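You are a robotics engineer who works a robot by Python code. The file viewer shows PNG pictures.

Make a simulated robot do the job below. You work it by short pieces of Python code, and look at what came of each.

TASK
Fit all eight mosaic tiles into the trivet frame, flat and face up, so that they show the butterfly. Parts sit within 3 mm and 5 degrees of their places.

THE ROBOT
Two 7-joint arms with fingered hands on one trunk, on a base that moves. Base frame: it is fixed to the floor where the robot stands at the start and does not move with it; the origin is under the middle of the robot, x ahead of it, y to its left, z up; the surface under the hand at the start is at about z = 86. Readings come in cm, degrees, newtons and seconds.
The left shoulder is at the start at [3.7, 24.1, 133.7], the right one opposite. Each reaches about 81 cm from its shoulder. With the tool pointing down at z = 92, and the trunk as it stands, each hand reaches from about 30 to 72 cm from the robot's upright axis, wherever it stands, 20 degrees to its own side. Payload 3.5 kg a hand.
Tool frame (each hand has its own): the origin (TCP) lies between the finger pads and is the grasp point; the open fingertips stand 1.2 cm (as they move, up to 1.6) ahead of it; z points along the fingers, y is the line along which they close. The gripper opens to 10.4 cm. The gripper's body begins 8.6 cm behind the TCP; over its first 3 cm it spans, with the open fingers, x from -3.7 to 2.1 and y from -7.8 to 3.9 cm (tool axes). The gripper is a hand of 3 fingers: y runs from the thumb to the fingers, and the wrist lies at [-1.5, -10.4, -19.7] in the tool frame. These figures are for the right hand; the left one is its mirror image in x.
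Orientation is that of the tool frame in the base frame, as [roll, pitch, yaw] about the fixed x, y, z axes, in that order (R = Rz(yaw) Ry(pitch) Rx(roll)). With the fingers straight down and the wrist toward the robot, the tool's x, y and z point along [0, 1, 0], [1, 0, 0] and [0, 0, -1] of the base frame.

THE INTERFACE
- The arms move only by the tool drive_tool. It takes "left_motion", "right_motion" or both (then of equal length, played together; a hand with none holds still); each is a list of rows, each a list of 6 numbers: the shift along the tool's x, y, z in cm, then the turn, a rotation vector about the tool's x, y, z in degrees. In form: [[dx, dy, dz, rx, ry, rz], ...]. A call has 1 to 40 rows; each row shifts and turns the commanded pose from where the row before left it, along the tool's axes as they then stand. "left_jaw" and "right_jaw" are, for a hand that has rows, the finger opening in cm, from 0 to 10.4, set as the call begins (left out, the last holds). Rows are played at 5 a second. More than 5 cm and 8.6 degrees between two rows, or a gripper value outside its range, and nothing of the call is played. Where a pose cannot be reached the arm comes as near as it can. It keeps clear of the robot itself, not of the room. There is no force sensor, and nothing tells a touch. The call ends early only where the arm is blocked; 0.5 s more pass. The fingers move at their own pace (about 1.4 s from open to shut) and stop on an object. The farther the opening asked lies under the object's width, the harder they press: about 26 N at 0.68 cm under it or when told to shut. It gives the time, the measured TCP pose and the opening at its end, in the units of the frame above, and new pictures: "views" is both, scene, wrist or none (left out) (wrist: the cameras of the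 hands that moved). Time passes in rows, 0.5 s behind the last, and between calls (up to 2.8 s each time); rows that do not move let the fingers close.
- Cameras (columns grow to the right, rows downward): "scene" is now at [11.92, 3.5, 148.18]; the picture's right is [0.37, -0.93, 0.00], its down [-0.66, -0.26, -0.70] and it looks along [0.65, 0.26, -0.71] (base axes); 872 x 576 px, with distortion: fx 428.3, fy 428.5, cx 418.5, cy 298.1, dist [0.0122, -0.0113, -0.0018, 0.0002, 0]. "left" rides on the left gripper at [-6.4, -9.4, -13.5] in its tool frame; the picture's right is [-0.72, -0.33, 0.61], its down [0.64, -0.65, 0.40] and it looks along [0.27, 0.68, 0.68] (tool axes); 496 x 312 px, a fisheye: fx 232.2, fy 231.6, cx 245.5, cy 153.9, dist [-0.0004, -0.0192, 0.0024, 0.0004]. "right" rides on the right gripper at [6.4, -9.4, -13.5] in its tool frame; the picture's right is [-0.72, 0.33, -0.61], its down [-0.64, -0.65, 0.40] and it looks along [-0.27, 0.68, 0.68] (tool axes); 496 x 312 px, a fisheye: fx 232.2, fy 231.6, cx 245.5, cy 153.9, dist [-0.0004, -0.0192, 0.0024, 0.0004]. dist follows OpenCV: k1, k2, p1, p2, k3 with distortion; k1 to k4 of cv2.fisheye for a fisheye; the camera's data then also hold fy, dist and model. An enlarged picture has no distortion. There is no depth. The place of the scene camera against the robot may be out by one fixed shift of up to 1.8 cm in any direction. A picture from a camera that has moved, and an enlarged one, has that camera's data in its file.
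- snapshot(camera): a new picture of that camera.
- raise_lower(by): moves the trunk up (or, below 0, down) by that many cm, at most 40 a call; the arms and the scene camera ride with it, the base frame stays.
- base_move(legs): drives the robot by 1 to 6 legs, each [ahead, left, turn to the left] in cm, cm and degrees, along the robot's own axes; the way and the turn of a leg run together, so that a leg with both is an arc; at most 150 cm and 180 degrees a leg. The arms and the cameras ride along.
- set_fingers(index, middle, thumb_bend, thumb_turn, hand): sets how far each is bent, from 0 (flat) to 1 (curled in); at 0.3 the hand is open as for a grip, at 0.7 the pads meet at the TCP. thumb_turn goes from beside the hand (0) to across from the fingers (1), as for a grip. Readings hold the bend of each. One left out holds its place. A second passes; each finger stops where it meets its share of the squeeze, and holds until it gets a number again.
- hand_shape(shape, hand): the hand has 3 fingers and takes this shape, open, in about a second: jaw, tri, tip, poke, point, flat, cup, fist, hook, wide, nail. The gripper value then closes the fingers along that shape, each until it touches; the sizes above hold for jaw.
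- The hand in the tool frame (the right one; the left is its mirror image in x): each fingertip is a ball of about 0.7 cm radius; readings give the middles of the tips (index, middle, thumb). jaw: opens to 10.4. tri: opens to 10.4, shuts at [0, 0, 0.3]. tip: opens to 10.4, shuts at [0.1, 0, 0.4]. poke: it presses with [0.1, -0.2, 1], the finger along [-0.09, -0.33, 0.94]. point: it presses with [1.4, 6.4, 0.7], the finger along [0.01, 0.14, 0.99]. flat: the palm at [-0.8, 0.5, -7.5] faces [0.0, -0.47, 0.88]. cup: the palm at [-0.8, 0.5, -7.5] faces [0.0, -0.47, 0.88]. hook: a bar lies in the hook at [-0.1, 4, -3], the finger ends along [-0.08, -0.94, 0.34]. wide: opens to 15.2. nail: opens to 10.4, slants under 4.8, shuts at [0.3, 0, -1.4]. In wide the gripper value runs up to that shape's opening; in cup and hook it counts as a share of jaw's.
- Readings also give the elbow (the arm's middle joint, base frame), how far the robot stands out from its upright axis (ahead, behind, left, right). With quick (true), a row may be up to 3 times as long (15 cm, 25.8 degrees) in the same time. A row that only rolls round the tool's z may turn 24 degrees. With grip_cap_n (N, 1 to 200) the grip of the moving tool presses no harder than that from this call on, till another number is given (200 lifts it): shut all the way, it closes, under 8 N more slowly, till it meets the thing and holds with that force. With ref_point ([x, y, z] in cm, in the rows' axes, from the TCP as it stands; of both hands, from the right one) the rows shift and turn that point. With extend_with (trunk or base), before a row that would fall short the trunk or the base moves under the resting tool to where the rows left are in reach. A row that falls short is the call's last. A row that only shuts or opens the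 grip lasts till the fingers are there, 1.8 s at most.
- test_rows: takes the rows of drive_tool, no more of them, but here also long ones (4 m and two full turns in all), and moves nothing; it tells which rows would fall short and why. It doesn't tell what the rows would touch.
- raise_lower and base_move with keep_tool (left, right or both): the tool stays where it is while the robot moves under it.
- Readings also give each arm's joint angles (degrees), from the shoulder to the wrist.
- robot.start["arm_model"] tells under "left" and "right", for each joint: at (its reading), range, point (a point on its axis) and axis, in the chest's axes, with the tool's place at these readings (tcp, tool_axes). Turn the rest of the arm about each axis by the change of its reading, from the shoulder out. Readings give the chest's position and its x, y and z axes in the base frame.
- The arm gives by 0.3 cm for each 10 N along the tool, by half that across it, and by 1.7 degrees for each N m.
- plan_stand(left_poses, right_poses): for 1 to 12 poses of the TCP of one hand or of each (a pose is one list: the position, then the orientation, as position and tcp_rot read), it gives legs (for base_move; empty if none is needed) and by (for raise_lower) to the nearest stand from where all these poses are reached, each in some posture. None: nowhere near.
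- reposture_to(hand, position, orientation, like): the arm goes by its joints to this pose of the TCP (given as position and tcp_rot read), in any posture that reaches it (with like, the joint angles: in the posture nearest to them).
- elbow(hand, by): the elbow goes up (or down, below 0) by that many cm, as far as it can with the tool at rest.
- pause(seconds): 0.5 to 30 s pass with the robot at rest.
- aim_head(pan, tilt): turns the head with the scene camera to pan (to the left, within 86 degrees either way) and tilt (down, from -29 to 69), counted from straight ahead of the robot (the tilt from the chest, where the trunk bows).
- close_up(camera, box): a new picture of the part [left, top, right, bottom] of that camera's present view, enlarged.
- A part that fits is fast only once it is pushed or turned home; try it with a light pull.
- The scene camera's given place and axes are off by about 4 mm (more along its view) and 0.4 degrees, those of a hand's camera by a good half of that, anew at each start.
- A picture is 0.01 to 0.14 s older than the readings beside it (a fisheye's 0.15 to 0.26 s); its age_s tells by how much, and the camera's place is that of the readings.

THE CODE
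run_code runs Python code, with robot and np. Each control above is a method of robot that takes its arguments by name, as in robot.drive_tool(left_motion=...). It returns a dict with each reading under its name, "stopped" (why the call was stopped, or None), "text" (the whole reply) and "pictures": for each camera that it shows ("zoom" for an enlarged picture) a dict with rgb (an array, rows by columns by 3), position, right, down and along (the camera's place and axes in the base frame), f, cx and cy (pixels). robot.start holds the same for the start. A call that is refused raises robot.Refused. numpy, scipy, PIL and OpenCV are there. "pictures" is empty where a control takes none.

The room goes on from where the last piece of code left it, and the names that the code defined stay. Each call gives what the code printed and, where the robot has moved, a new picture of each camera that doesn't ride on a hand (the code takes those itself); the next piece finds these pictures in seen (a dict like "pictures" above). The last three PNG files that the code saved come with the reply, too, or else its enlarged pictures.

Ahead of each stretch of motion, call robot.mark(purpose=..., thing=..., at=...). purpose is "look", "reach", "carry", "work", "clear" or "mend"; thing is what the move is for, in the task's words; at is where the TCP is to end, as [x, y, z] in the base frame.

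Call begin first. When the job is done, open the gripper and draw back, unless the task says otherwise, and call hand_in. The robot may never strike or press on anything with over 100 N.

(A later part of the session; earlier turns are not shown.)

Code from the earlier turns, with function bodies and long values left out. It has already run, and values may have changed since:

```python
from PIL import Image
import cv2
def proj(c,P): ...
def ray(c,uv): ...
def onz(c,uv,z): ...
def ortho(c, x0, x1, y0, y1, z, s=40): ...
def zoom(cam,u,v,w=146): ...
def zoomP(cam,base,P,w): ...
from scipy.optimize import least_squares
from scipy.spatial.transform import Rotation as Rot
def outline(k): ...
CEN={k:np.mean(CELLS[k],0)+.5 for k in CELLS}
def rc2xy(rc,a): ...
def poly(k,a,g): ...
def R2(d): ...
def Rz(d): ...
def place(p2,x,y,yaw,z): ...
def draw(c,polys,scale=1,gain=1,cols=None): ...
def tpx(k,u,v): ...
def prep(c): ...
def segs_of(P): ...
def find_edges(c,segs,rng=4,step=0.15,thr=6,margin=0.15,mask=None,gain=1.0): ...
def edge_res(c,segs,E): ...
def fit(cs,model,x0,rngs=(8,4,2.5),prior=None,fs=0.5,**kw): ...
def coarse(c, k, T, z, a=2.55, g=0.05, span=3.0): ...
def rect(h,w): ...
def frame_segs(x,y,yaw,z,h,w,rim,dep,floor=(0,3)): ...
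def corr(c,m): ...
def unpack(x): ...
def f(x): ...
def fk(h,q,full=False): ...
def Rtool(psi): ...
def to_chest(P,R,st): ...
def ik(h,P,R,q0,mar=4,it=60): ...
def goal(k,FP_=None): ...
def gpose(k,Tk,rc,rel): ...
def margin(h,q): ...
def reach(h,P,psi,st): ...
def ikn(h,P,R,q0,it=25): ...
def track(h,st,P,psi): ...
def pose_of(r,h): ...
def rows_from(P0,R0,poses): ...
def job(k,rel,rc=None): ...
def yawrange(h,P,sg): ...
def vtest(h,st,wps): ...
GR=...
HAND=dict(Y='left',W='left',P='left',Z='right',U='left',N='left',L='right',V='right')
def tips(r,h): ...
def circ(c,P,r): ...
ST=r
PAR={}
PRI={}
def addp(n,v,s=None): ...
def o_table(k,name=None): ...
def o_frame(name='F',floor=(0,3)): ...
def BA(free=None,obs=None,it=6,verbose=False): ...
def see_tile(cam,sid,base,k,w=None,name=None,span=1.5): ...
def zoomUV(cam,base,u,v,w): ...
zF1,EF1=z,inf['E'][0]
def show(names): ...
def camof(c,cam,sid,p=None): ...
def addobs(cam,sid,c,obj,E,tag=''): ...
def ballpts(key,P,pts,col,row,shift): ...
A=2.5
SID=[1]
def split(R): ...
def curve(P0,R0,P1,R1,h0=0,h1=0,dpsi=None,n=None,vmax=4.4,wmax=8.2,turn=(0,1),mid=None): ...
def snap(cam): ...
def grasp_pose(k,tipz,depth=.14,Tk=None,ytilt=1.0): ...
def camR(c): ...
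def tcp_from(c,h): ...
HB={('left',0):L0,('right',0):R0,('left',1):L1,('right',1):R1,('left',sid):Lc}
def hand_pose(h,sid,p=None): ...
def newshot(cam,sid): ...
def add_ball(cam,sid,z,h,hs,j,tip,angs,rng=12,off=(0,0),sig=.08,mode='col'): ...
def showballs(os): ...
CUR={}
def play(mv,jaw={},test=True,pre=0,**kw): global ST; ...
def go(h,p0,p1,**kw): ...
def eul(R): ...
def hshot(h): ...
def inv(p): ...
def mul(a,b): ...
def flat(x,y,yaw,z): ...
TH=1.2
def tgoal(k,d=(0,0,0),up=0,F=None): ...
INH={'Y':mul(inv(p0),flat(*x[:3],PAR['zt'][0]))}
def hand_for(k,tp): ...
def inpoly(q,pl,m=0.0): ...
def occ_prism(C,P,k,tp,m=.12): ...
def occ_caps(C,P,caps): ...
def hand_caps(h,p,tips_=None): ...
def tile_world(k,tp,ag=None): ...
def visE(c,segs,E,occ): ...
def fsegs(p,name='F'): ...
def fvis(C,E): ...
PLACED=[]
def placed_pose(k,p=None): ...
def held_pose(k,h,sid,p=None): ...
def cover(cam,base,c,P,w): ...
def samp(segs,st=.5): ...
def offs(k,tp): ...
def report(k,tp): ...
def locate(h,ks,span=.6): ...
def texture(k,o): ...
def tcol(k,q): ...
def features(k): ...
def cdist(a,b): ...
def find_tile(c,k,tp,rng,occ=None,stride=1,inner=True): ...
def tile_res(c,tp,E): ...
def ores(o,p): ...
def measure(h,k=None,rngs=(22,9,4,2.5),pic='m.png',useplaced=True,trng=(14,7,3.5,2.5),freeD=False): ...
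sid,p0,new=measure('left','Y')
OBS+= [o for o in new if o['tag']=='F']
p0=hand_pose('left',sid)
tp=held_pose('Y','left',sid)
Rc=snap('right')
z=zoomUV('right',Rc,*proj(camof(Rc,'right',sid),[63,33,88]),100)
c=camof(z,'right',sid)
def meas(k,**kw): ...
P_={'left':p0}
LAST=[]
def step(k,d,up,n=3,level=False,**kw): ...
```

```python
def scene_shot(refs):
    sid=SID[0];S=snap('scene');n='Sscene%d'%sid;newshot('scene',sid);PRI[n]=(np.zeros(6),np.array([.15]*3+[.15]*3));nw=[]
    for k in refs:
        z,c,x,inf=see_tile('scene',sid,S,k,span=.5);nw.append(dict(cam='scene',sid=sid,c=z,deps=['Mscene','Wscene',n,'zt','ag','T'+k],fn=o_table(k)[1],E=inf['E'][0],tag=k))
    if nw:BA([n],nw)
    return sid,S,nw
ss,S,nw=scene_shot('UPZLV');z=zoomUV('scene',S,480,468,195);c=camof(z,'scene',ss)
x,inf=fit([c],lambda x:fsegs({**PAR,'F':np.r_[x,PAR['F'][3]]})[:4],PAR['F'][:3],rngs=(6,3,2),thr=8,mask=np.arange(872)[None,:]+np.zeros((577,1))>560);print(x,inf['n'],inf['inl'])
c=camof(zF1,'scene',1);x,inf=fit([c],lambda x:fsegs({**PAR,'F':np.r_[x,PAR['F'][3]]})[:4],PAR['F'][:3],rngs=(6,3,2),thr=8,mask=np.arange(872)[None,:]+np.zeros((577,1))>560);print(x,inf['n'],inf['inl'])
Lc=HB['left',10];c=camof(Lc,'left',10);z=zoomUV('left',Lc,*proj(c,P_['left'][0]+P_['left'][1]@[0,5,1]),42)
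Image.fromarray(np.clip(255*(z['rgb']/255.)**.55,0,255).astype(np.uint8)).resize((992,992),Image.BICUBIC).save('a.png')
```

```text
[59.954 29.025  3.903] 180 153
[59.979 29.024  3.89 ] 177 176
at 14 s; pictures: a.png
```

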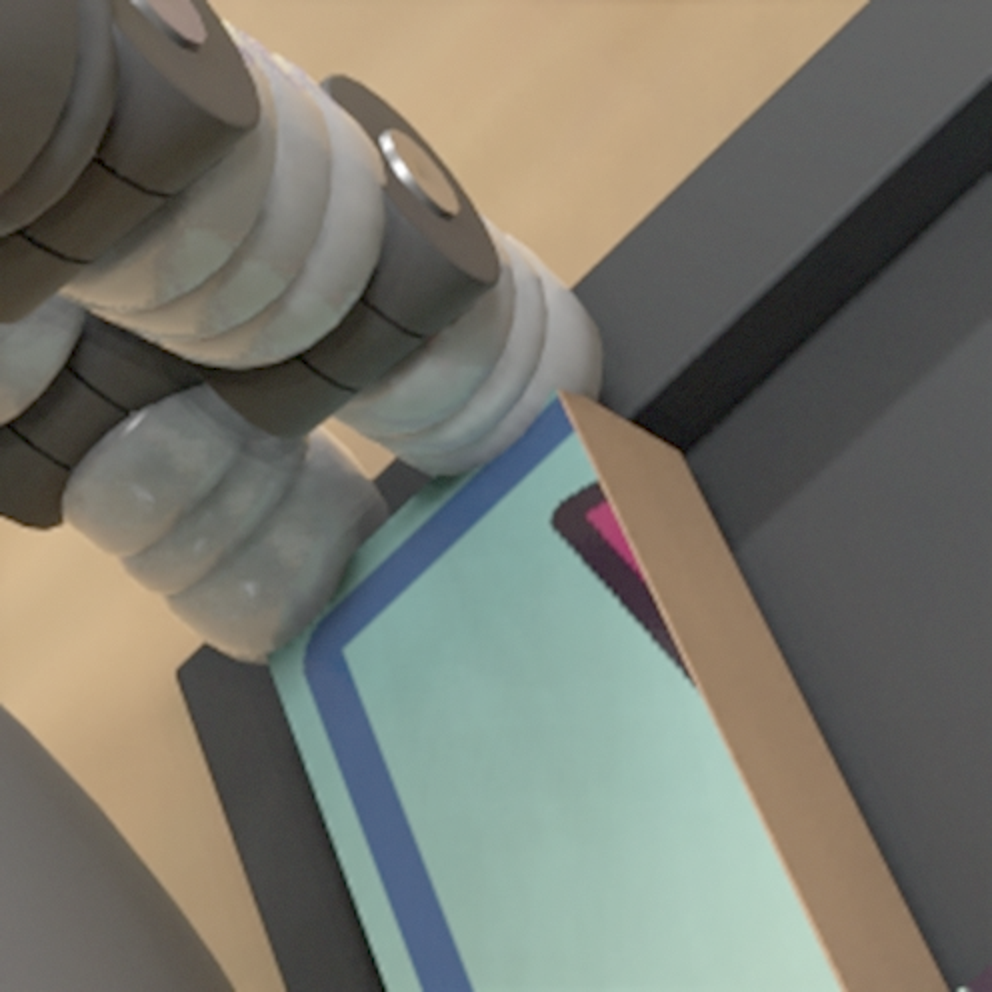

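```python
step('Y',(.07,.06,-.1),.31,n=2);meas('Y')
```

```text
move [0.143 0.096 0.048] [ 0.001 -0.001  0.164]
left 2 rows; stopped None read [60.81 37.63 88.87] read-aim [-0.024  0.097 -0.038] [-0.123 -0.084 -0.095] w 9.31 [[-0.62, 5.48, 0.47], [1.04, 5.46, 0.47], [-0.08, -5.49, 0.29]] [0.6, 8.1, -39.2, 113.1, -30.4, -93.5, 63.0] chest z 133.76
  dq [0.  0.1 0.1 0.  0.1 0.1 0. ]
left 11 true [60.728 37.523 88.832] [179.952  -2.812  94.269] -aim [-0.106 -0.011 -0.076] [-0.015 -0.023 -0.123] res {'F': (852, 0.21)}
  in-hand change [ 0.004  0.002  0.019 -0.698  0.272 -0.082] sd [0.019 0.012 0.024 0.192 0.09  0.047] 251 224 0.25
  tile off its place (far,left,up) [-0.032  0.06   0.253] turn [-0.425  0.587 -0.303] bottom over floor 0.19 0.31
at 15 s; pictures: scene, m.png
```

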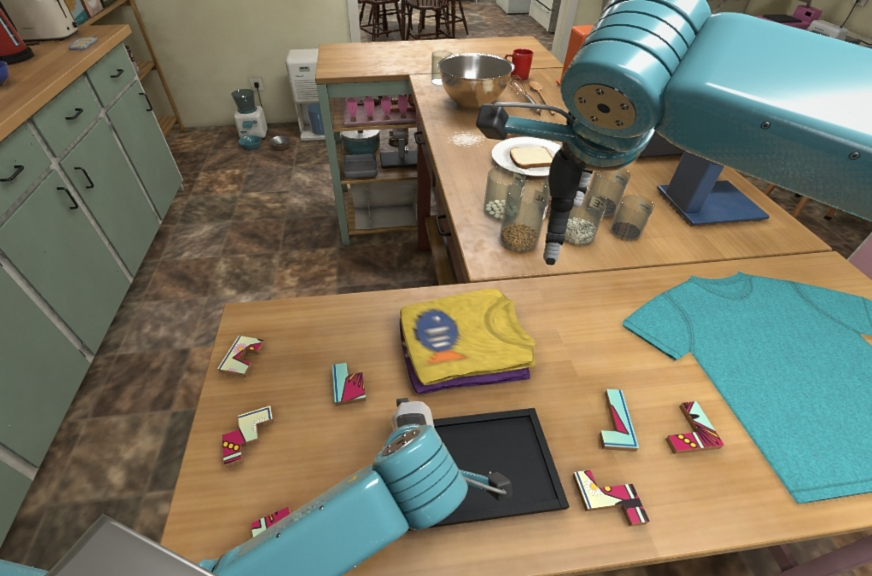

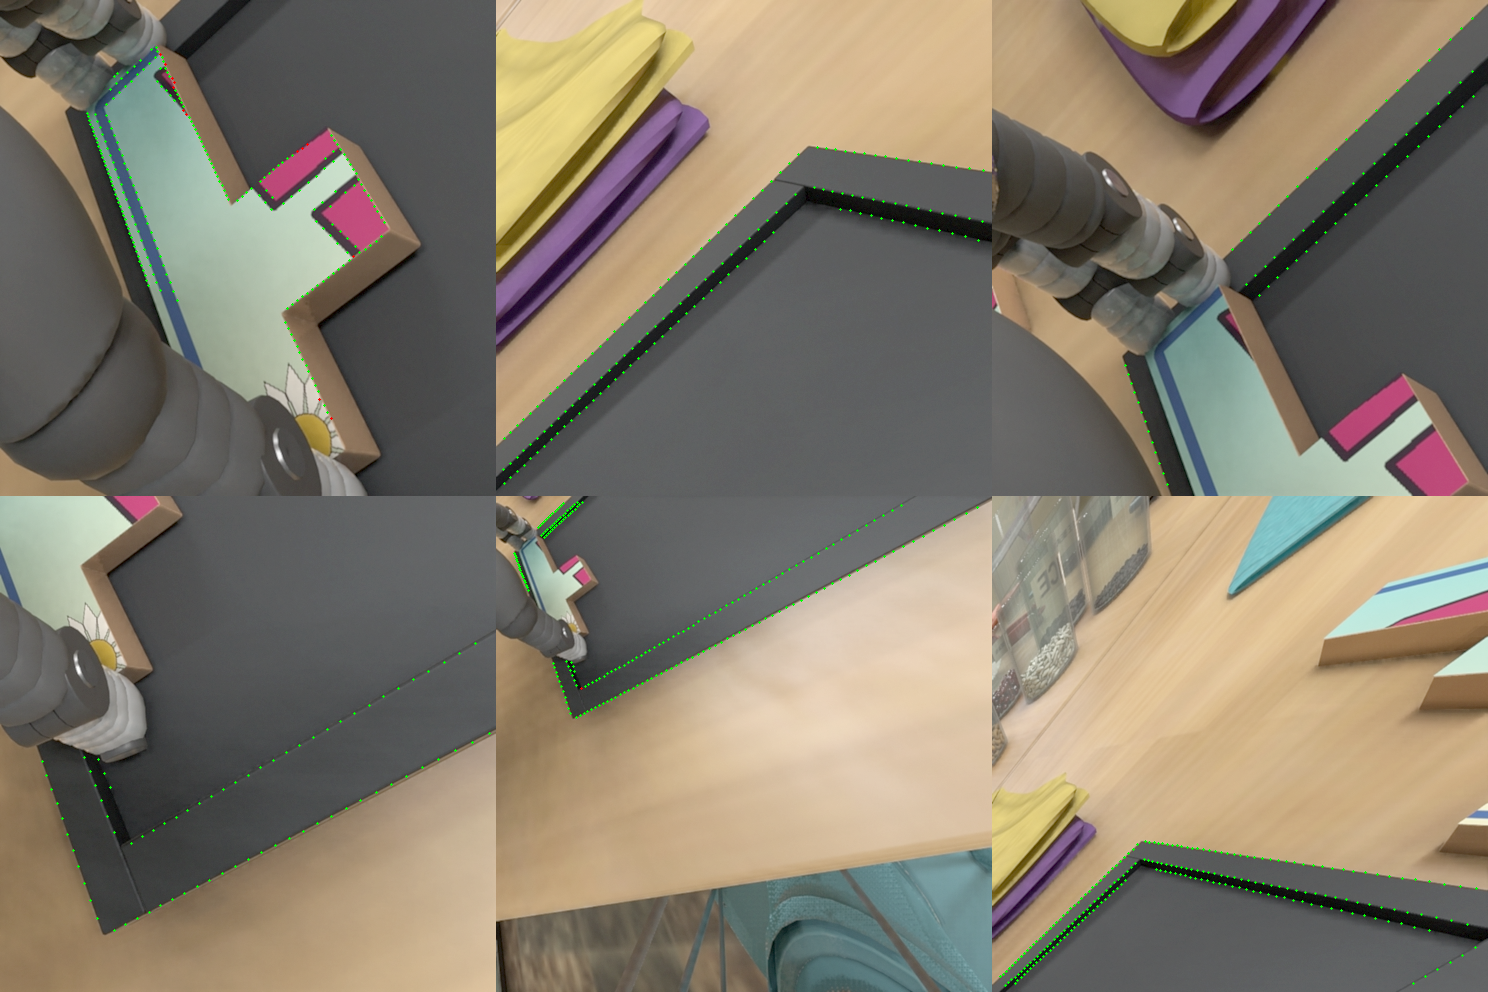

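```python
p0=P_['left'];q0=np.array(ST['left_joint angles'])
play(go('left',p0,(p0[0]+Rz(3.9)@[.19,-.01,.02],p0[1]),n=2));print(np.array(ST['left_joint angles'])-q0);meas('Y')
```

```text
left 2 rows; stopped None read [60.82 37.66 88.89] read-aim [-0.098  0.134  0.038] [-0.108 -0.06  -0.072] w 9.3 [[-0.55, 5.28, 0.4], [1.05, 5.33, 0.44], [-0.04, -5.52, 0.15]] [0.7, 8.1, -39.0, 113.1, -30.2, -93.6, 62.8] chest z 133.76
[ 0.1  0.   0.2  0.   0.2 -0.1 -0.2]
left 12 true [60.886 37.627 88.889] [-179.997   -2.808   94.282] -aim [-0.032  0.102  0.037] [-0.008  0.05   0.015] res {'F': (843, 0.18)}
  in-hand change [-0.023 -0.035 -0.001 -1.86  -0.013  0.271] sd [0.02  0.012 0.024 0.187 0.094 0.05 ] 247 218 0.26
  tile off its place (far,left,up) [0.109 0.118 0.309] turn [-2.288  0.63  -0.006] bottom over floor 0.18 0.46
at 15 s; pictures: scene, m.png
```

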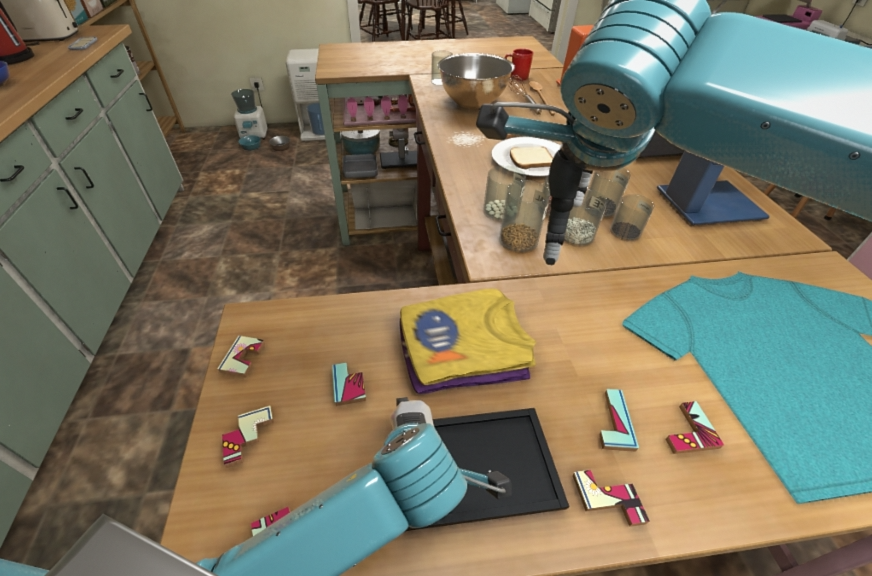

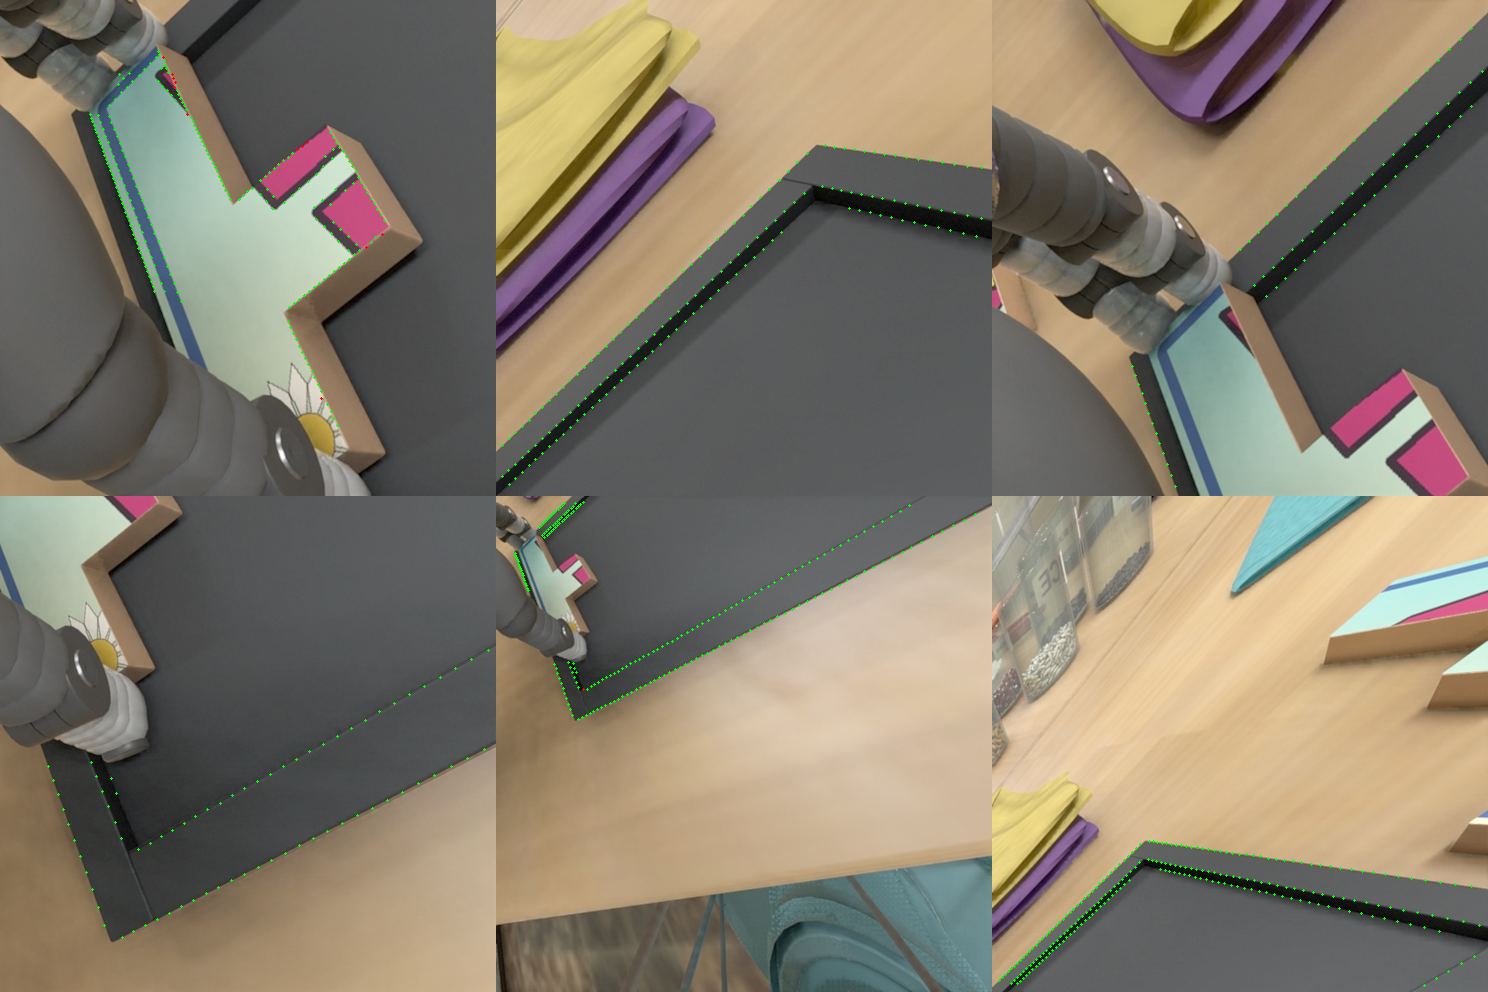

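```python
def release(k,w,D0=None):
    h=HAND[k];robot.mark(purpose='clear',thing='mosaic tile '+k,at=(P_[h][0]+[0,0,4]).round(1).tolist())
    d,r=offs(k,mul(P_[h],INH[k]))
    play({h:(P_[h],[P_[h]])},jaw={h:w},test=False)
    addp('D'+k,[d[0],d[1],r[2]] if D0 is None else D0);PLACED.append(k)
    sid,p,new=measure(h,None,freeD=True,rngs=(12,7,4,2.5));P_[h]=p;LAST[:]=[sid,new]
    print({kk:PAR['D'+kk] for kk in PLACED});check6(k,h,sid,new)
def check6(k,h,sid,new):
    os=[o for o in new if o['tag']=='D'+k]
    if not os:print('not seen');return
    g=placed_pose(k);cs=[camof(o['c'],o['cam'],o['sid']) for o in os]
    tp=lambda v:mul(g,(v[:3],Rot.from_rotvec(np.radians(v[3:])).as_matrix()))
    r=least_squares(lambda v:np.concatenate([tile_res(c,tp(v),o['E']) for c,o in zip(cs,os)]),np.zeros(6),loss='cauchy',f_scale=.6);print('  free fit',k,len(r.fun),np.median(abs(r.fun)).round(2));report(k,tp(r.x))
release('Y',10.4,[.05,.06,0])
```

```text
left 1 rows; stopped None read [61.1  37.71 88.93] read-aim [0.214 0.083 0.041] [-0.1   -0.111 -0.187] w 9.63 [[-0.64, 5.63, 0.3], [1.11, 5.74, 0.39], [-0.03, -6.0, 0.17]] [0.8, 8.1, -39.0, 113.1, -30.2, -93.5, 62.8] chest z 133.76
left 13 true [60.985 37.621 88.892] [179.941  -2.852  94.226] -aim [ 0.099 -0.006  0.003] [ 0.048 -0.058 -0.059] res {'DY': (346, 0.25), 'F': (1233, 0.19)}
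{'Y': array([0.064, 0.036, 0.128])}
  free fit Y 346 0.18
  tile off its place (far,left,up) [0.059 0.029 0.013] turn [0.193 0.138 0.145] bottom over floor -0.0 0.03
at 20 s; pictures: scene, m.png
```

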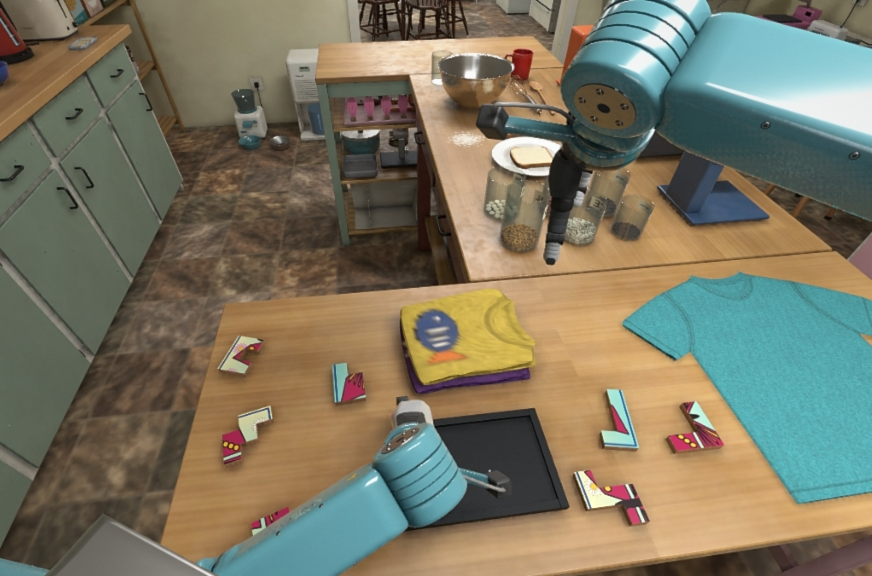

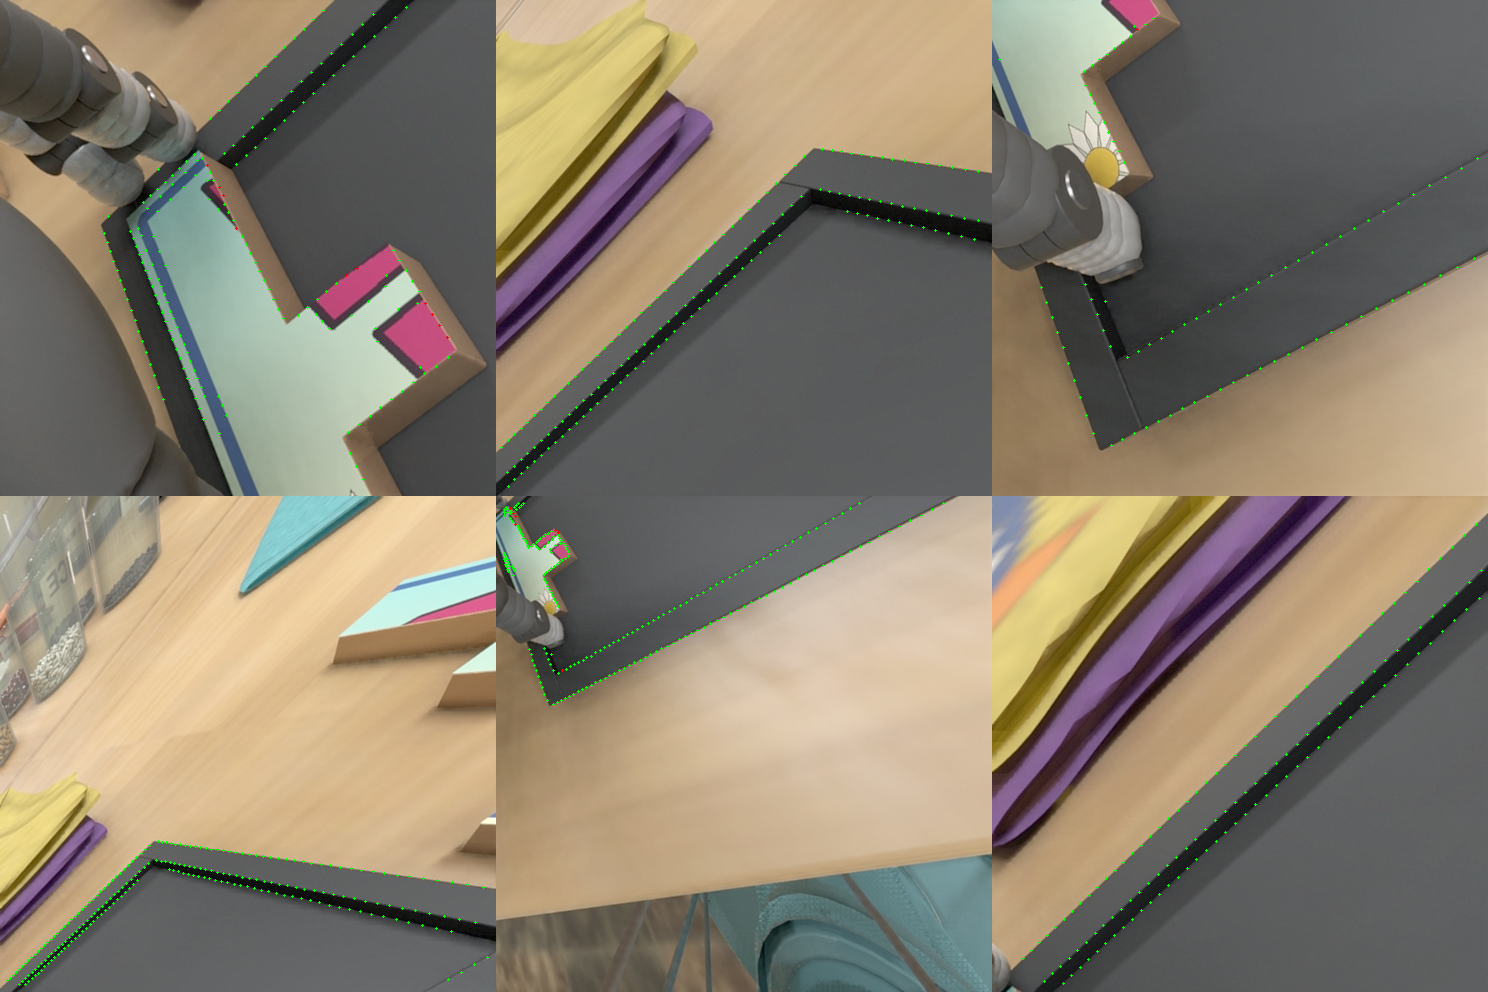

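```python
def liftoff(h,dz=2.5):
    p=P_[h];play({h:(p,[(p[0]+[0,0,dz*.35],p[1]),(p[0]+[0,0,dz],p[1])])});P_[h]=CUR[h]
def approach(p0,tgt,h0,h1,dpsi=None,vert=1.6,turn=(.03,.97),mid=None,first=None):
    ps=[] if first is None else [(p0[0]+[0,0,first],p0[1])]
    a=ps[-1] if ps else p0
    c=curve(*a,tgt[0]+[0,0,vert],tgt[1],h0=h0,h1=h1,dpsi=dpsi,turn=turn,mid=mid)
    return ps+c+[(tgt[0]+[0,0,vert*.35],tgt[1]),tgt]
GR['W']=((3.0,2.6),0)
G=grasp_pose('W',[.85,.9,.7],.28,ytilt=.5);print(G[0],eul(G[1]))
liftoff('left')
robot.mark(purpose='reach',thing='mosaic tile W',at=G[0].round(1).tolist())
ps=approach(P_['left'],(G[0]+[0,0,2.2],G[1]),6,5,dpsi=-166);print(len(ps),[round(p[0][2],1) for p in ps])
r=play({'left':(P_['left'],ps)},jaw={'left':6.0})
if r:
    Lc=snap('left');Image.fromarray(Lc['rgb']).resize((992,624),Image.LANCZOS).save('w.png')
```

```text
[64.48  64.811 87.653] [178.468  -0.853 -72.612]
left 2 rows; stopped None read [60.89 37.62 91.22] read-aim [-0.095 -0.001 -0.172] [-0.248 -0.059 -0.028] w 9.57 [[-0.64, 5.63, 0.3], [1.11, 5.74, 0.39], [-0.04, -5.87, 0.13]] [1.6, 7.5, -38.7, 117.1, -30.3, -97.6, 60.0] chest z 133.76
25 [np.float64(92.4), np.float64(93.3), np.float64(93.9), np.float64(94.4), np.float64(94.8), np.float64(95.0), np.float64(95.2), np.float64(95.4), np.float64(95.5), np.float64(95.5), np.float64(95.6), np.float64(95.5), np.float64(95.4), np.float64(95.3), np.float64(95.2), np.float64(95.0), np.float64(94.7), np.float64(94.4), np.float64(94.0), np.float64(93.5), np.float64(92.8), np.float64(92.2), np.float64(91.5), np.float64(90.4), np.float64(89.9)]
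left 25 rows; stopped None read [64.41 64.73 89.83] read-aim [-0.07  -0.081 -0.023] [-0.608 -0.226  0.312] w 5.93 [[-0.65, 3.62, 0.36], [1.05, 3.73, 0.4], [0.01, -3.78, 0.32]] [18.8, 63.0, -38.2, 87.5, 95.9, -92.5, -128.1] chest z 133.74
at 29 s; pictures: scene, w.png
```

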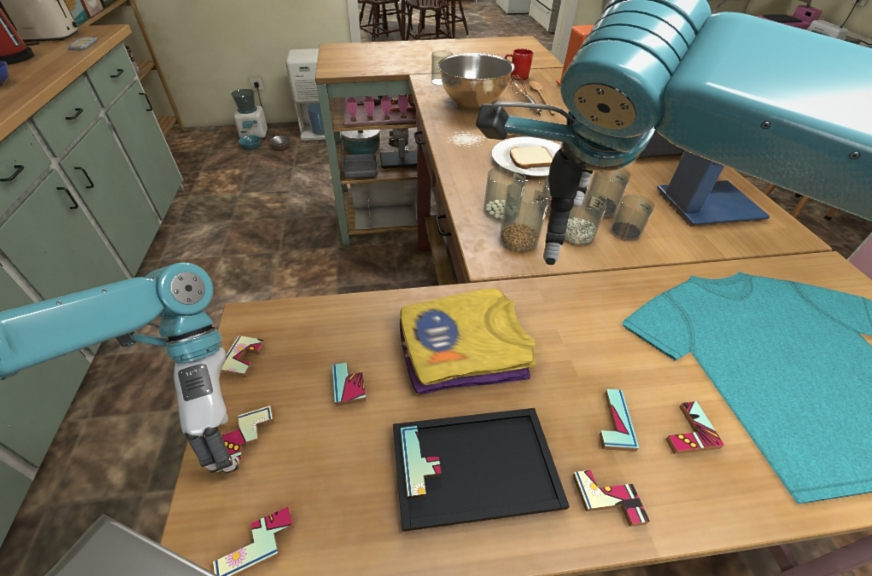

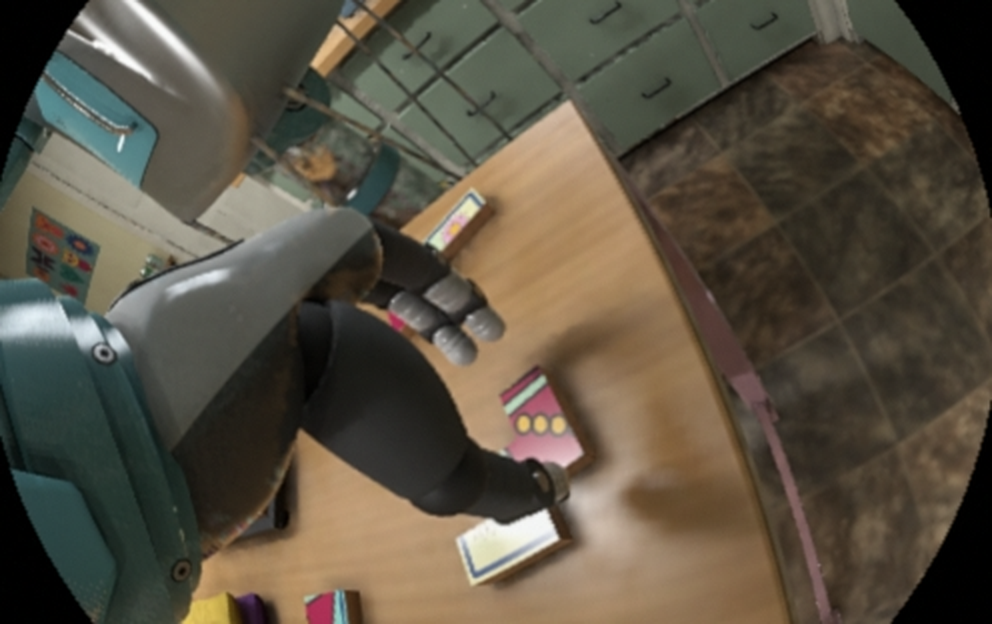

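```python
def table_pose(k,p=None):
    p=p or PAR;return flat(*p['T'+k],p['zt'][0])
def locate(h,ks,rngs=(25,12,6,3,2.5),near=False,keep=True):
    sid,base=hshot(h);n='S'+h+str(sid);zs={}
    if near:PAR[n][:]=least_squares(lambda v:(lambda q:np.r_[q[0]-CUR[h][0],10*Rot.from_matrix(q[1].T@CUR[h][1]).as_rotvec()])(tcp_from(corr(base,v),h)),PAR[n]).x
    occ=lambda C,P:occ_caps(C,P,hand_caps(h,hand_pose(h,sid)))
    for k in ks:
        c0=camof(base,h,sid);Ps=samp(segs_of(tile_world(k,table_pose(k))));Ps=Ps[~occ(c0['position'],Ps)];uv=proj(c0,Ps);uv=uv[(uv>0).all(1)&(uv<[496,312]).all(1)]
        if len(uv)>6:zs[k]=zoomUV(h,base,*((uv.max(0)+uv.min(0))/2),max(83,np.ptp(uv,axis=0).max()*1.35))
    for rg in rngs:
        new=[]
        for k,z in zs.items():
            E=find_tile(camof(z,h,sid),k,table_pose(k),rg,occ)
            if len(E[0])>5:new.append(dict(cam=h,sid=sid,c=z,deps=['M'+h,n,'zt','T'+k],tp=lambda p,k=k:table_pose(k,p),E=E,tag=k))
        d=BA([n],new,it=5)
    p=hand_pose(h,sid);P_[h]=p
    print(h,sid,'true',p[0],eul(p[1]),'sd',d[n],'-aim',p[0]-CUR[h][0],np.degrees(Rot.from_matrix(p[1]@CUR[h][1].T).as_rotvec()),[(o['tag'],len(o['E'][0]),int((abs(ores(o,PAR))<1).sum()),float(np.median(abs(ores(o,PAR))).round(2))) for o in new])
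    ims=[];tp=p[0]+np.array(ST[h+'_fingertips'])@p[1].T
    for o in new:
        c=camof(o['c'],h,sid);im=draw(c,[circ(c,q,r) for q,r in zip(tp,(.72,.72,.8))])
        for q,e in zip(o['E'][2],ores(o,PAR)):cv2.circle(im,(int(round(q[0])),int(round(q[1]))),1,(0,255,0) if abs(e)<1.2 else (255,0,0),-1)
        ims.append(im)
    Image.fromarray(np.hstack(ims)).save('l.png');LAST[:]=[sid,new]
    return sid,p,new
def tips_on(k,h=None):
    h=h or HAND[k];p=P_[h];tp=p[0]+np.array(ST[h+'_fingertips'])@p[1].T;t=table_pose(k);q=(tp-t[0])@t[1]
    print('  tips (row, col, over the top):',np.c_[CEN[k][0]-q[:,0]/A,CEN[k][1]-q[:,1]/A,q[:,2]].round(2).tolist())
def scene_check(refs='',pic='s.png',occ_h=(),free=True):
    ss,S,nw=scene_shot(refs);n='Sscene%d'%ss;F=PAR['F']
    uv=proj(camof(S,'scene',ss),[F[0],F[1],F[3]]);zs=[zoomUV('scene',S,uv[0]+du,uv[1]+dv,146) for du in(-28,28) for dv in(-18,18)]
    def occ_top(C,P):
        o=np.zeros(len(P),bool)
        for h in occ_h:o|=occ_caps(C,P,hand_caps(h,P_[h]))
        return o
    def occ_all(C,P):
        o=occ_top(C,P)
        for kk in PLACED:o|=occ_prism(C,P,kk,placed_pose(kk),.08)
        return o
    old={kk:PAR['D'+kk].copy() for kk in PLACED};F0_=PAR['F'].copy();PRI['F']=(F0_,np.array([1,1,3,.001]))
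    for it,rg in enumerate((10,5,3,2)):
        new=[]
        for z in zs:
            c=camof(z,'scene',ss);s=fsegs(PAR);E=find_edges(c,s if it>1 else s[:4],rg,step=.3,thr=2.0 if it>1 else 10);E=visE(c,s,fvis(c['position'],E),occ_all)
            new.append(dict(cam='scene',sid=ss,c=z,deps=['Mscene','Wscene',n,'F','Fd','bev'],fn=fsegs,E=E,tag='F'))
            if it>0:
                for kk in PLACED:
                    tpf=lambda p,kk=kk:placed_pose(kk,p);E=find_tile(c,kk,tpf(PAR),rg,occ_top,stride=2)
                    if len(E[0]):new.append(dict(cam='scene',sid=ss,c=z,deps=['Mscene','Wscene',n,'F','Fd','D'+kk],tp=tpf,E=E,tag='D'+kk))
        BA((['F'] if refs else [n])+(['D'+kk for kk in PLACED] if it>0 else []),new,it=4)
    del PRI['F'];print('frame',PAR['F'],'was',F0_)
    for kk in PLACED:print(' ',kk,PAR['D'+kk],'was',old[kk],np.median(abs(np.concatenate([ores(o,PAR) for o in new if o['tag']=='D'+kk]))).round(2))
    z=zoomUV('scene',S,uv[0],uv[1],195);c=camof(z,'scene',ss);g=np.arange(-12,12,1/50.);X,Y=np.meshgrid(-g[200:-200],-g,indexing='ij')
    P=place(np.c_[X.ravel(),Y.ravel()],*PAR['F'][:3],PAR['F'][3]-PAR['Fd'][3]+TH);u=proj(c,P).astype(np.float32).reshape(*X.shape,2)
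    Image.fromarray(cv2.remap(c['rgb'],u[...,0],u[...,1],cv2.INTER_CUBIC)).save(pic)
    return ss,new,old
sid,p0,new=locate('left','WN');tips_on('W')
_=scene_check('PZLV')
```

```text
left 15 true [64.175 64.911 89.847] [178.385  -1.521 -72.429] sd [0.026 0.021 0.008 0.044 0.057 0.044] -aim [-0.305  0.1   -0.005] [-0.663 -0.122  0.18 ] [('W', 184, 181, 0.17), ('N', 141, 130, 0.15)]
  tips (row, col, over the top): [[1.45, 2.93, 2.42], [1.41, 2.25, 2.43], [4.41, 2.68, 2.27]]
frame [59.962 29.028  3.867 87.586] was [59.954 29.015  3.906 87.587]
  Y [0.046 0.08  0.096] was [0.064 0.036 0.128] 0.17
at 29 s; pictures: l.png, s.png
```

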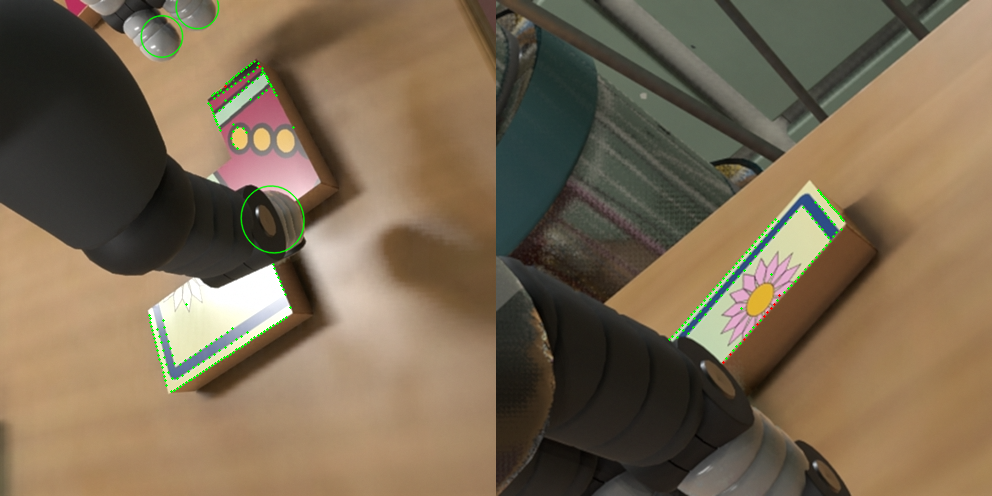

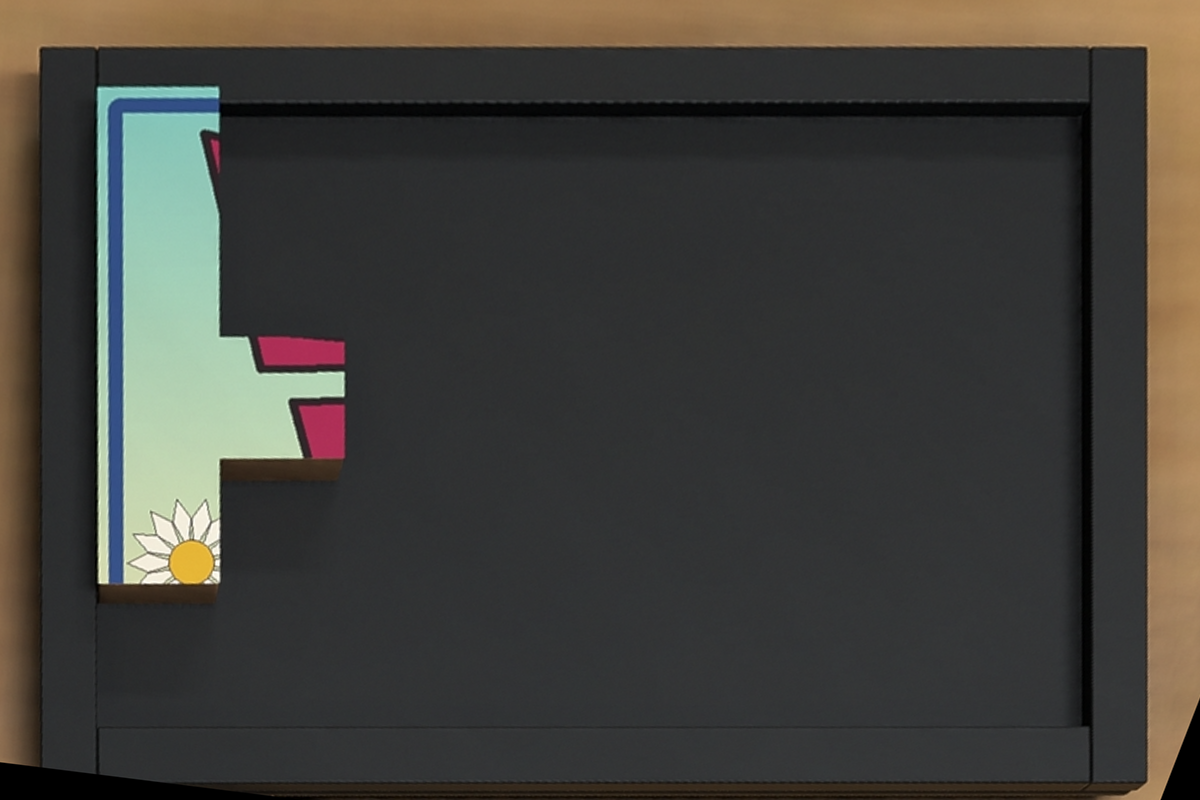

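```python
G=grasp_pose('W',[.38,.41,.33],.2);print(G[0],eul(G[1]))
play(go('left',P_['left'],G,n=4))
sid,p0,new=locate('left','WN',rngs=(14,6,3,2.5),near=True);tips_on('W')
```

```text
[64.464 64.8   87.308] [179.46   -1.023 -72.618]
left 4 rows; stopped None read [64.74 64.8  87.31] read-aim [ 0.276 -0.     0.002] [ 0.159 -0.098 -0.28 ] w 5.93 [[-0.65, 3.62, 0.36], [1.05, 3.73, 0.4], [0.01, -3.78, 0.32]] [19.3, 59.8, -39.7, 83.4, 92.3, -91.2, -130.2] chest z 133.74
left 16 true [64.458 64.844 87.429] [179.487  -1.071 -72.858] sd [0.019 0.015 0.009 0.035 0.047 0.037] -aim [-0.006  0.043  0.121] [-0.038 -0.04  -0.24 ] [('W', 232, 224, 0.18), ('N', 153, 137, 0.15)]
  tips (row, col, over the top): [[1.56, 2.88, -0.06], [1.51, 2.2, -0.07], [4.51, 2.61, -0.07]]
at 30 s; pictures: scene, l.png
```

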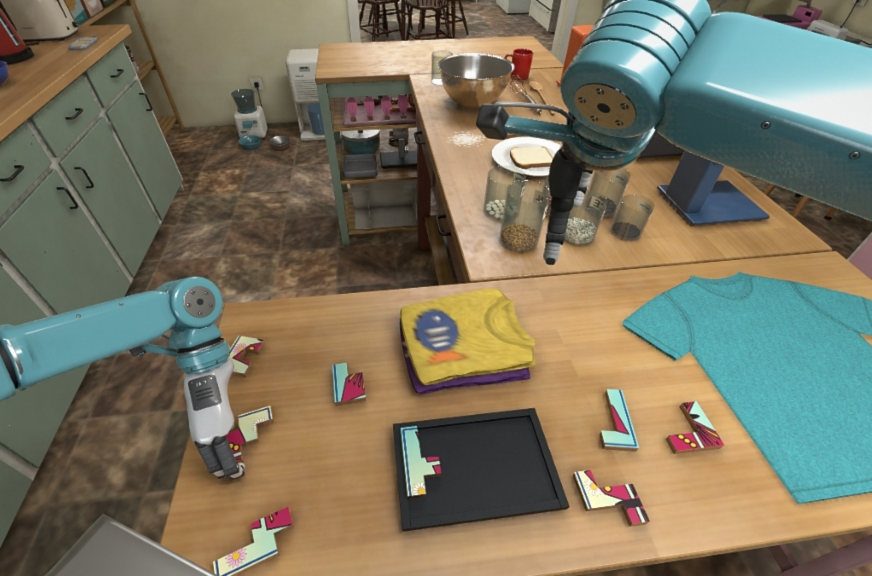

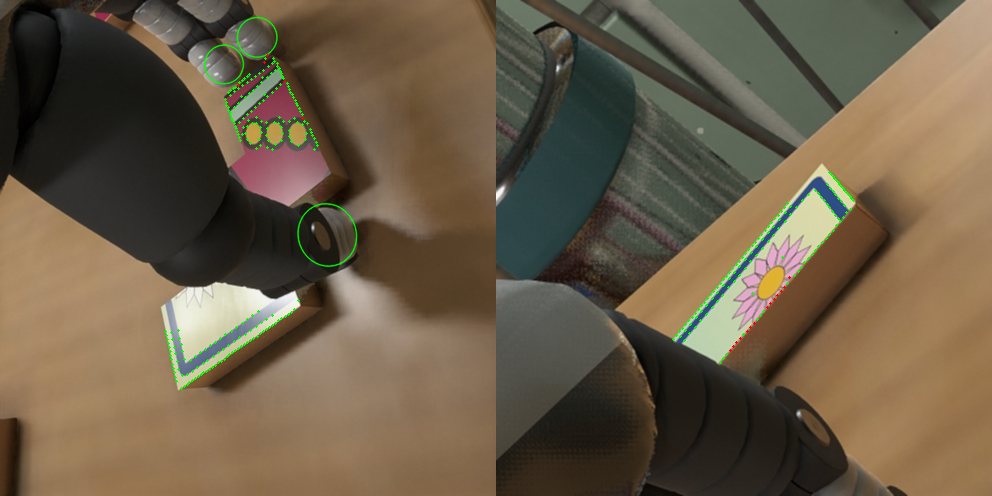

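```python
def held_only(k,trng=(16,8,3.5,2.5)):
    h=HAND[k];sid,base=hshot(h);n='S'+h+str(sid)
    PAR[n][:]=least_squares(lambda v:(lambda q:np.r_[q[0]-CUR[h][0],10*Rot.from_matrix(q[1].T@CUR[h][1]).as_rotvec()])(tcp_from(corr(base,v),h)),PAR[n]).x
    Hn='H'+k+str(sid);HB[Hn]=INH[k];addp(Hn,np.zeros(6),[.5,.5,.5,5,5,5]);occ=lambda C,P:occ_caps(C,P,hand_caps(h,hand_pose(h,sid)));c0=camof(base,h,sid)
    Ps=samp(segs_of(tile_world(k,held_pose(k,h,sid))));Ps=Ps[~occ(c0['position'],Ps)];uv=proj(c0,Ps);z=zoomUV(h,base,*((uv.max(0)+uv.min(0))/2),max(83,np.ptp(uv,axis=0).max()*1.35))
    for rg in trng:
        c=camof(z,h,sid);tpf=lambda p:held_pose(k,h,sid,p);E=find_tile(c,k,tpf(PAR),rg,occ);oh=dict(cam=h,sid=sid,c=z,deps=['M'+h,n,Hn],tp=tpf,E=E,tag=Hn);d=BA([Hn],[oh],it=5)
    p=hand_pose(h,sid);tp=held_pose(k,h,sid);INH[k]=mul(inv(p),tp);r_=ores(oh,PAR);print('  in-hand change',PAR[Hn],'sd',d[Hn],len(r_),(abs(r_)<1).sum(),np.median(abs(r_)).round(2))
    t=p[0]+np.array(ST[h+'_fingertips'])@p[1].T;q=(t-tp[0])@tp[1];print('  tips on tile',np.c_[CEN[k][0]-q[:,0]/A,CEN[k][1]-q[:,1]/A,q[:,2]].round(2).tolist())
    im=draw(c,[circ(c,q,r) for q,r in zip(t,(.72,.72,.8))]+[tile_world(k,tp)],2);Image.fromarray(im).save('h.png')
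def close(k,cap=10):
    h=HAND[k];INH[k]=mul(inv(P_[h]),table_pose(k));play({h:(P_[h],[P_[h]])},jaw={h:0},grip_cap_n=cap,test=False);held_only(k)
close('W',12)
```

```text
left 1 rows; stopped None read [64.74 64.8  87.33] read-aim [ 0.282 -0.044 -0.099] [ 0.197 -0.058 -0.04 ] w 4.42 [[-0.6, 2.8, 0.42], [1.08, 2.86, 0.35], [-0.05, -2.96, 0.32]] [19.3, 59.9, -39.7, 83.5, 92.3, -91.2, -130.1] chest z 133.74
  in-hand change [-0.145  0.034  0.221  0.091 -0.301 -0.484] sd [0.007 0.008 0.012 0.152 0.172 0.104] 215 214 0.14
  tips on tile [[1.82, 2.86, -0.37], [1.8, 2.19, -0.27], [4.12, 2.65, -0.28]]
at 31 s; pictures: scene, h.png
```

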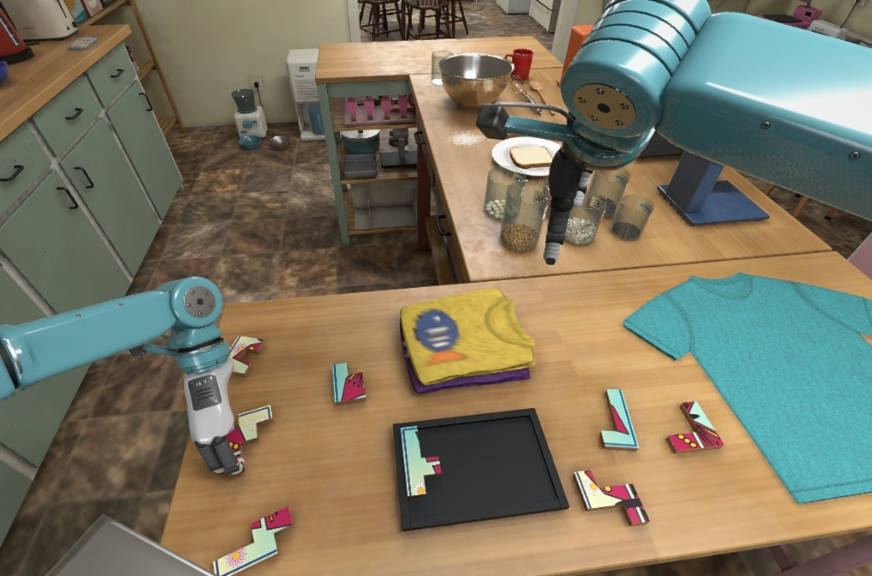

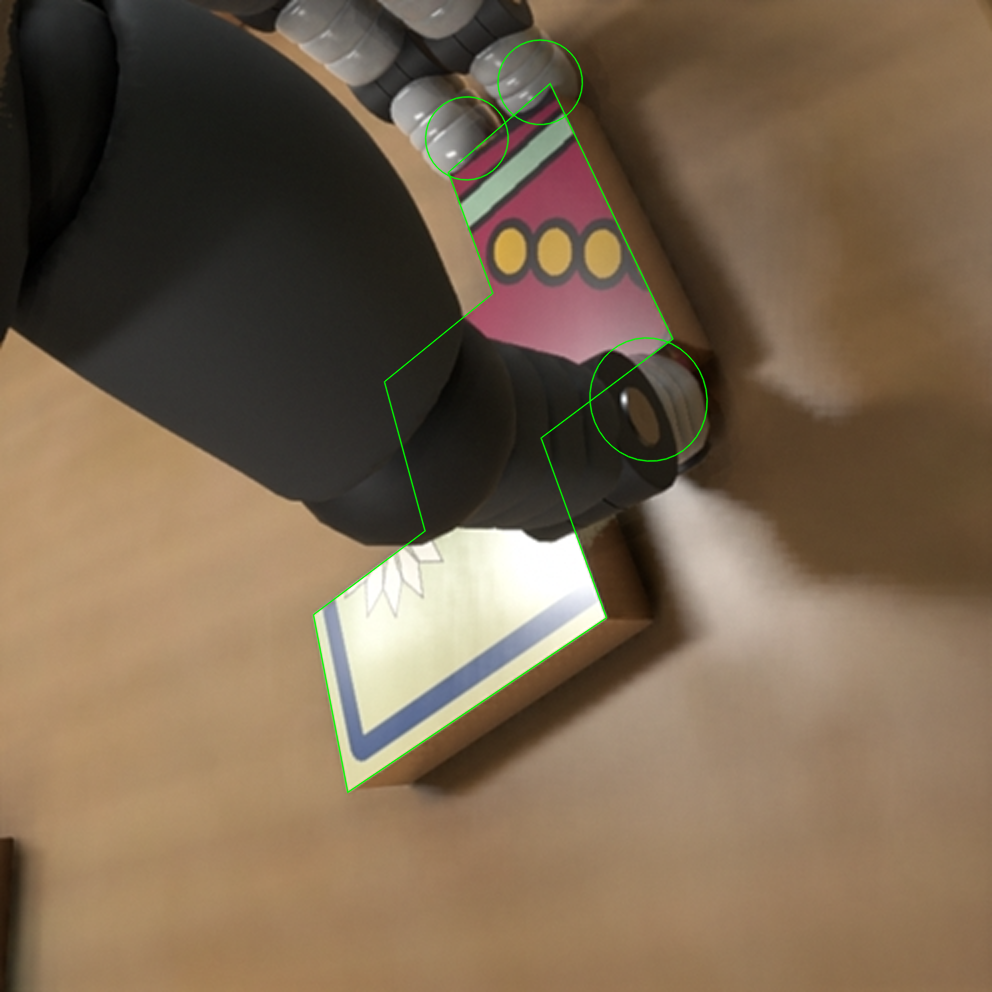

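```python
def carry(k,d,up,h0=7,h1=5,dpsi=None,vert=1.6,mid=None,extra=None,jaw={}):
    h=HAND[k];tgt=hand_for(k,tgoal(k,np.array(d,float),up))
    robot.mark(purpose='carry',thing='mosaic tile '+k,at=hand_for(k,tgoal(k,up=.3))[0].round(1).tolist())
    ps=approach(P_[h],tgt,h0,h1,dpsi=dpsi,vert=vert,first=.8,turn=(.06,.97),mid=mid);print(len(ps),[float(round(p[0][2],1)) for p in ps])
    return play({h:(P_[h],ps),**(extra or {})},jaw=jaw)
if carry('W',(-.02,-.3,0),1.9,dpsi=166):meas('W')
```

```text
26 [88.2, 89.7, 90.9, 91.7, 92.3, 92.9, 93.3, 93.6, 93.9, 94.2, 94.4, 94.5, 94.6, 94.7, 94.7, 94.7, 94.6, 94.5, 94.3, 94.0, 93.7, 93.1, 92.5, 91.8, 90.8, 90.2]
left 26 rows; stopped None read [58.87 31.95 89.65] read-aim [ 0.232 -0.128 -0.574] [ 0.425 -0.058 -0.012] w 4.36 [[-0.6, 2.8, 0.42], [1.08, 2.86, 0.35], [-0.05, -2.96, 0.32]] [4.9, 0.9, -44.7, 106.9, -34.0, -96.1, 66.1] chest z 133.78
left 18 true [59.032 31.961 89.726] [179.721  -1.541  94.06 ] -aim [ 0.394 -0.117 -0.498] [ 0.565 -0.027 -0.052] res {'F': (698, 0.2)}
  in-hand change [-0.028  0.013 -0.14  -2.365  0.205  0.079] sd [0.007 0.008 0.013 0.142 0.15  0.093] 239 234 0.23
  tile off its place (far,left,up) [ 0.34  -0.427  1.283] turn [-1.804  0.141  0.027] bottom over floor 1.15 1.39
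at 37 s; pictures: scene, m.png
```

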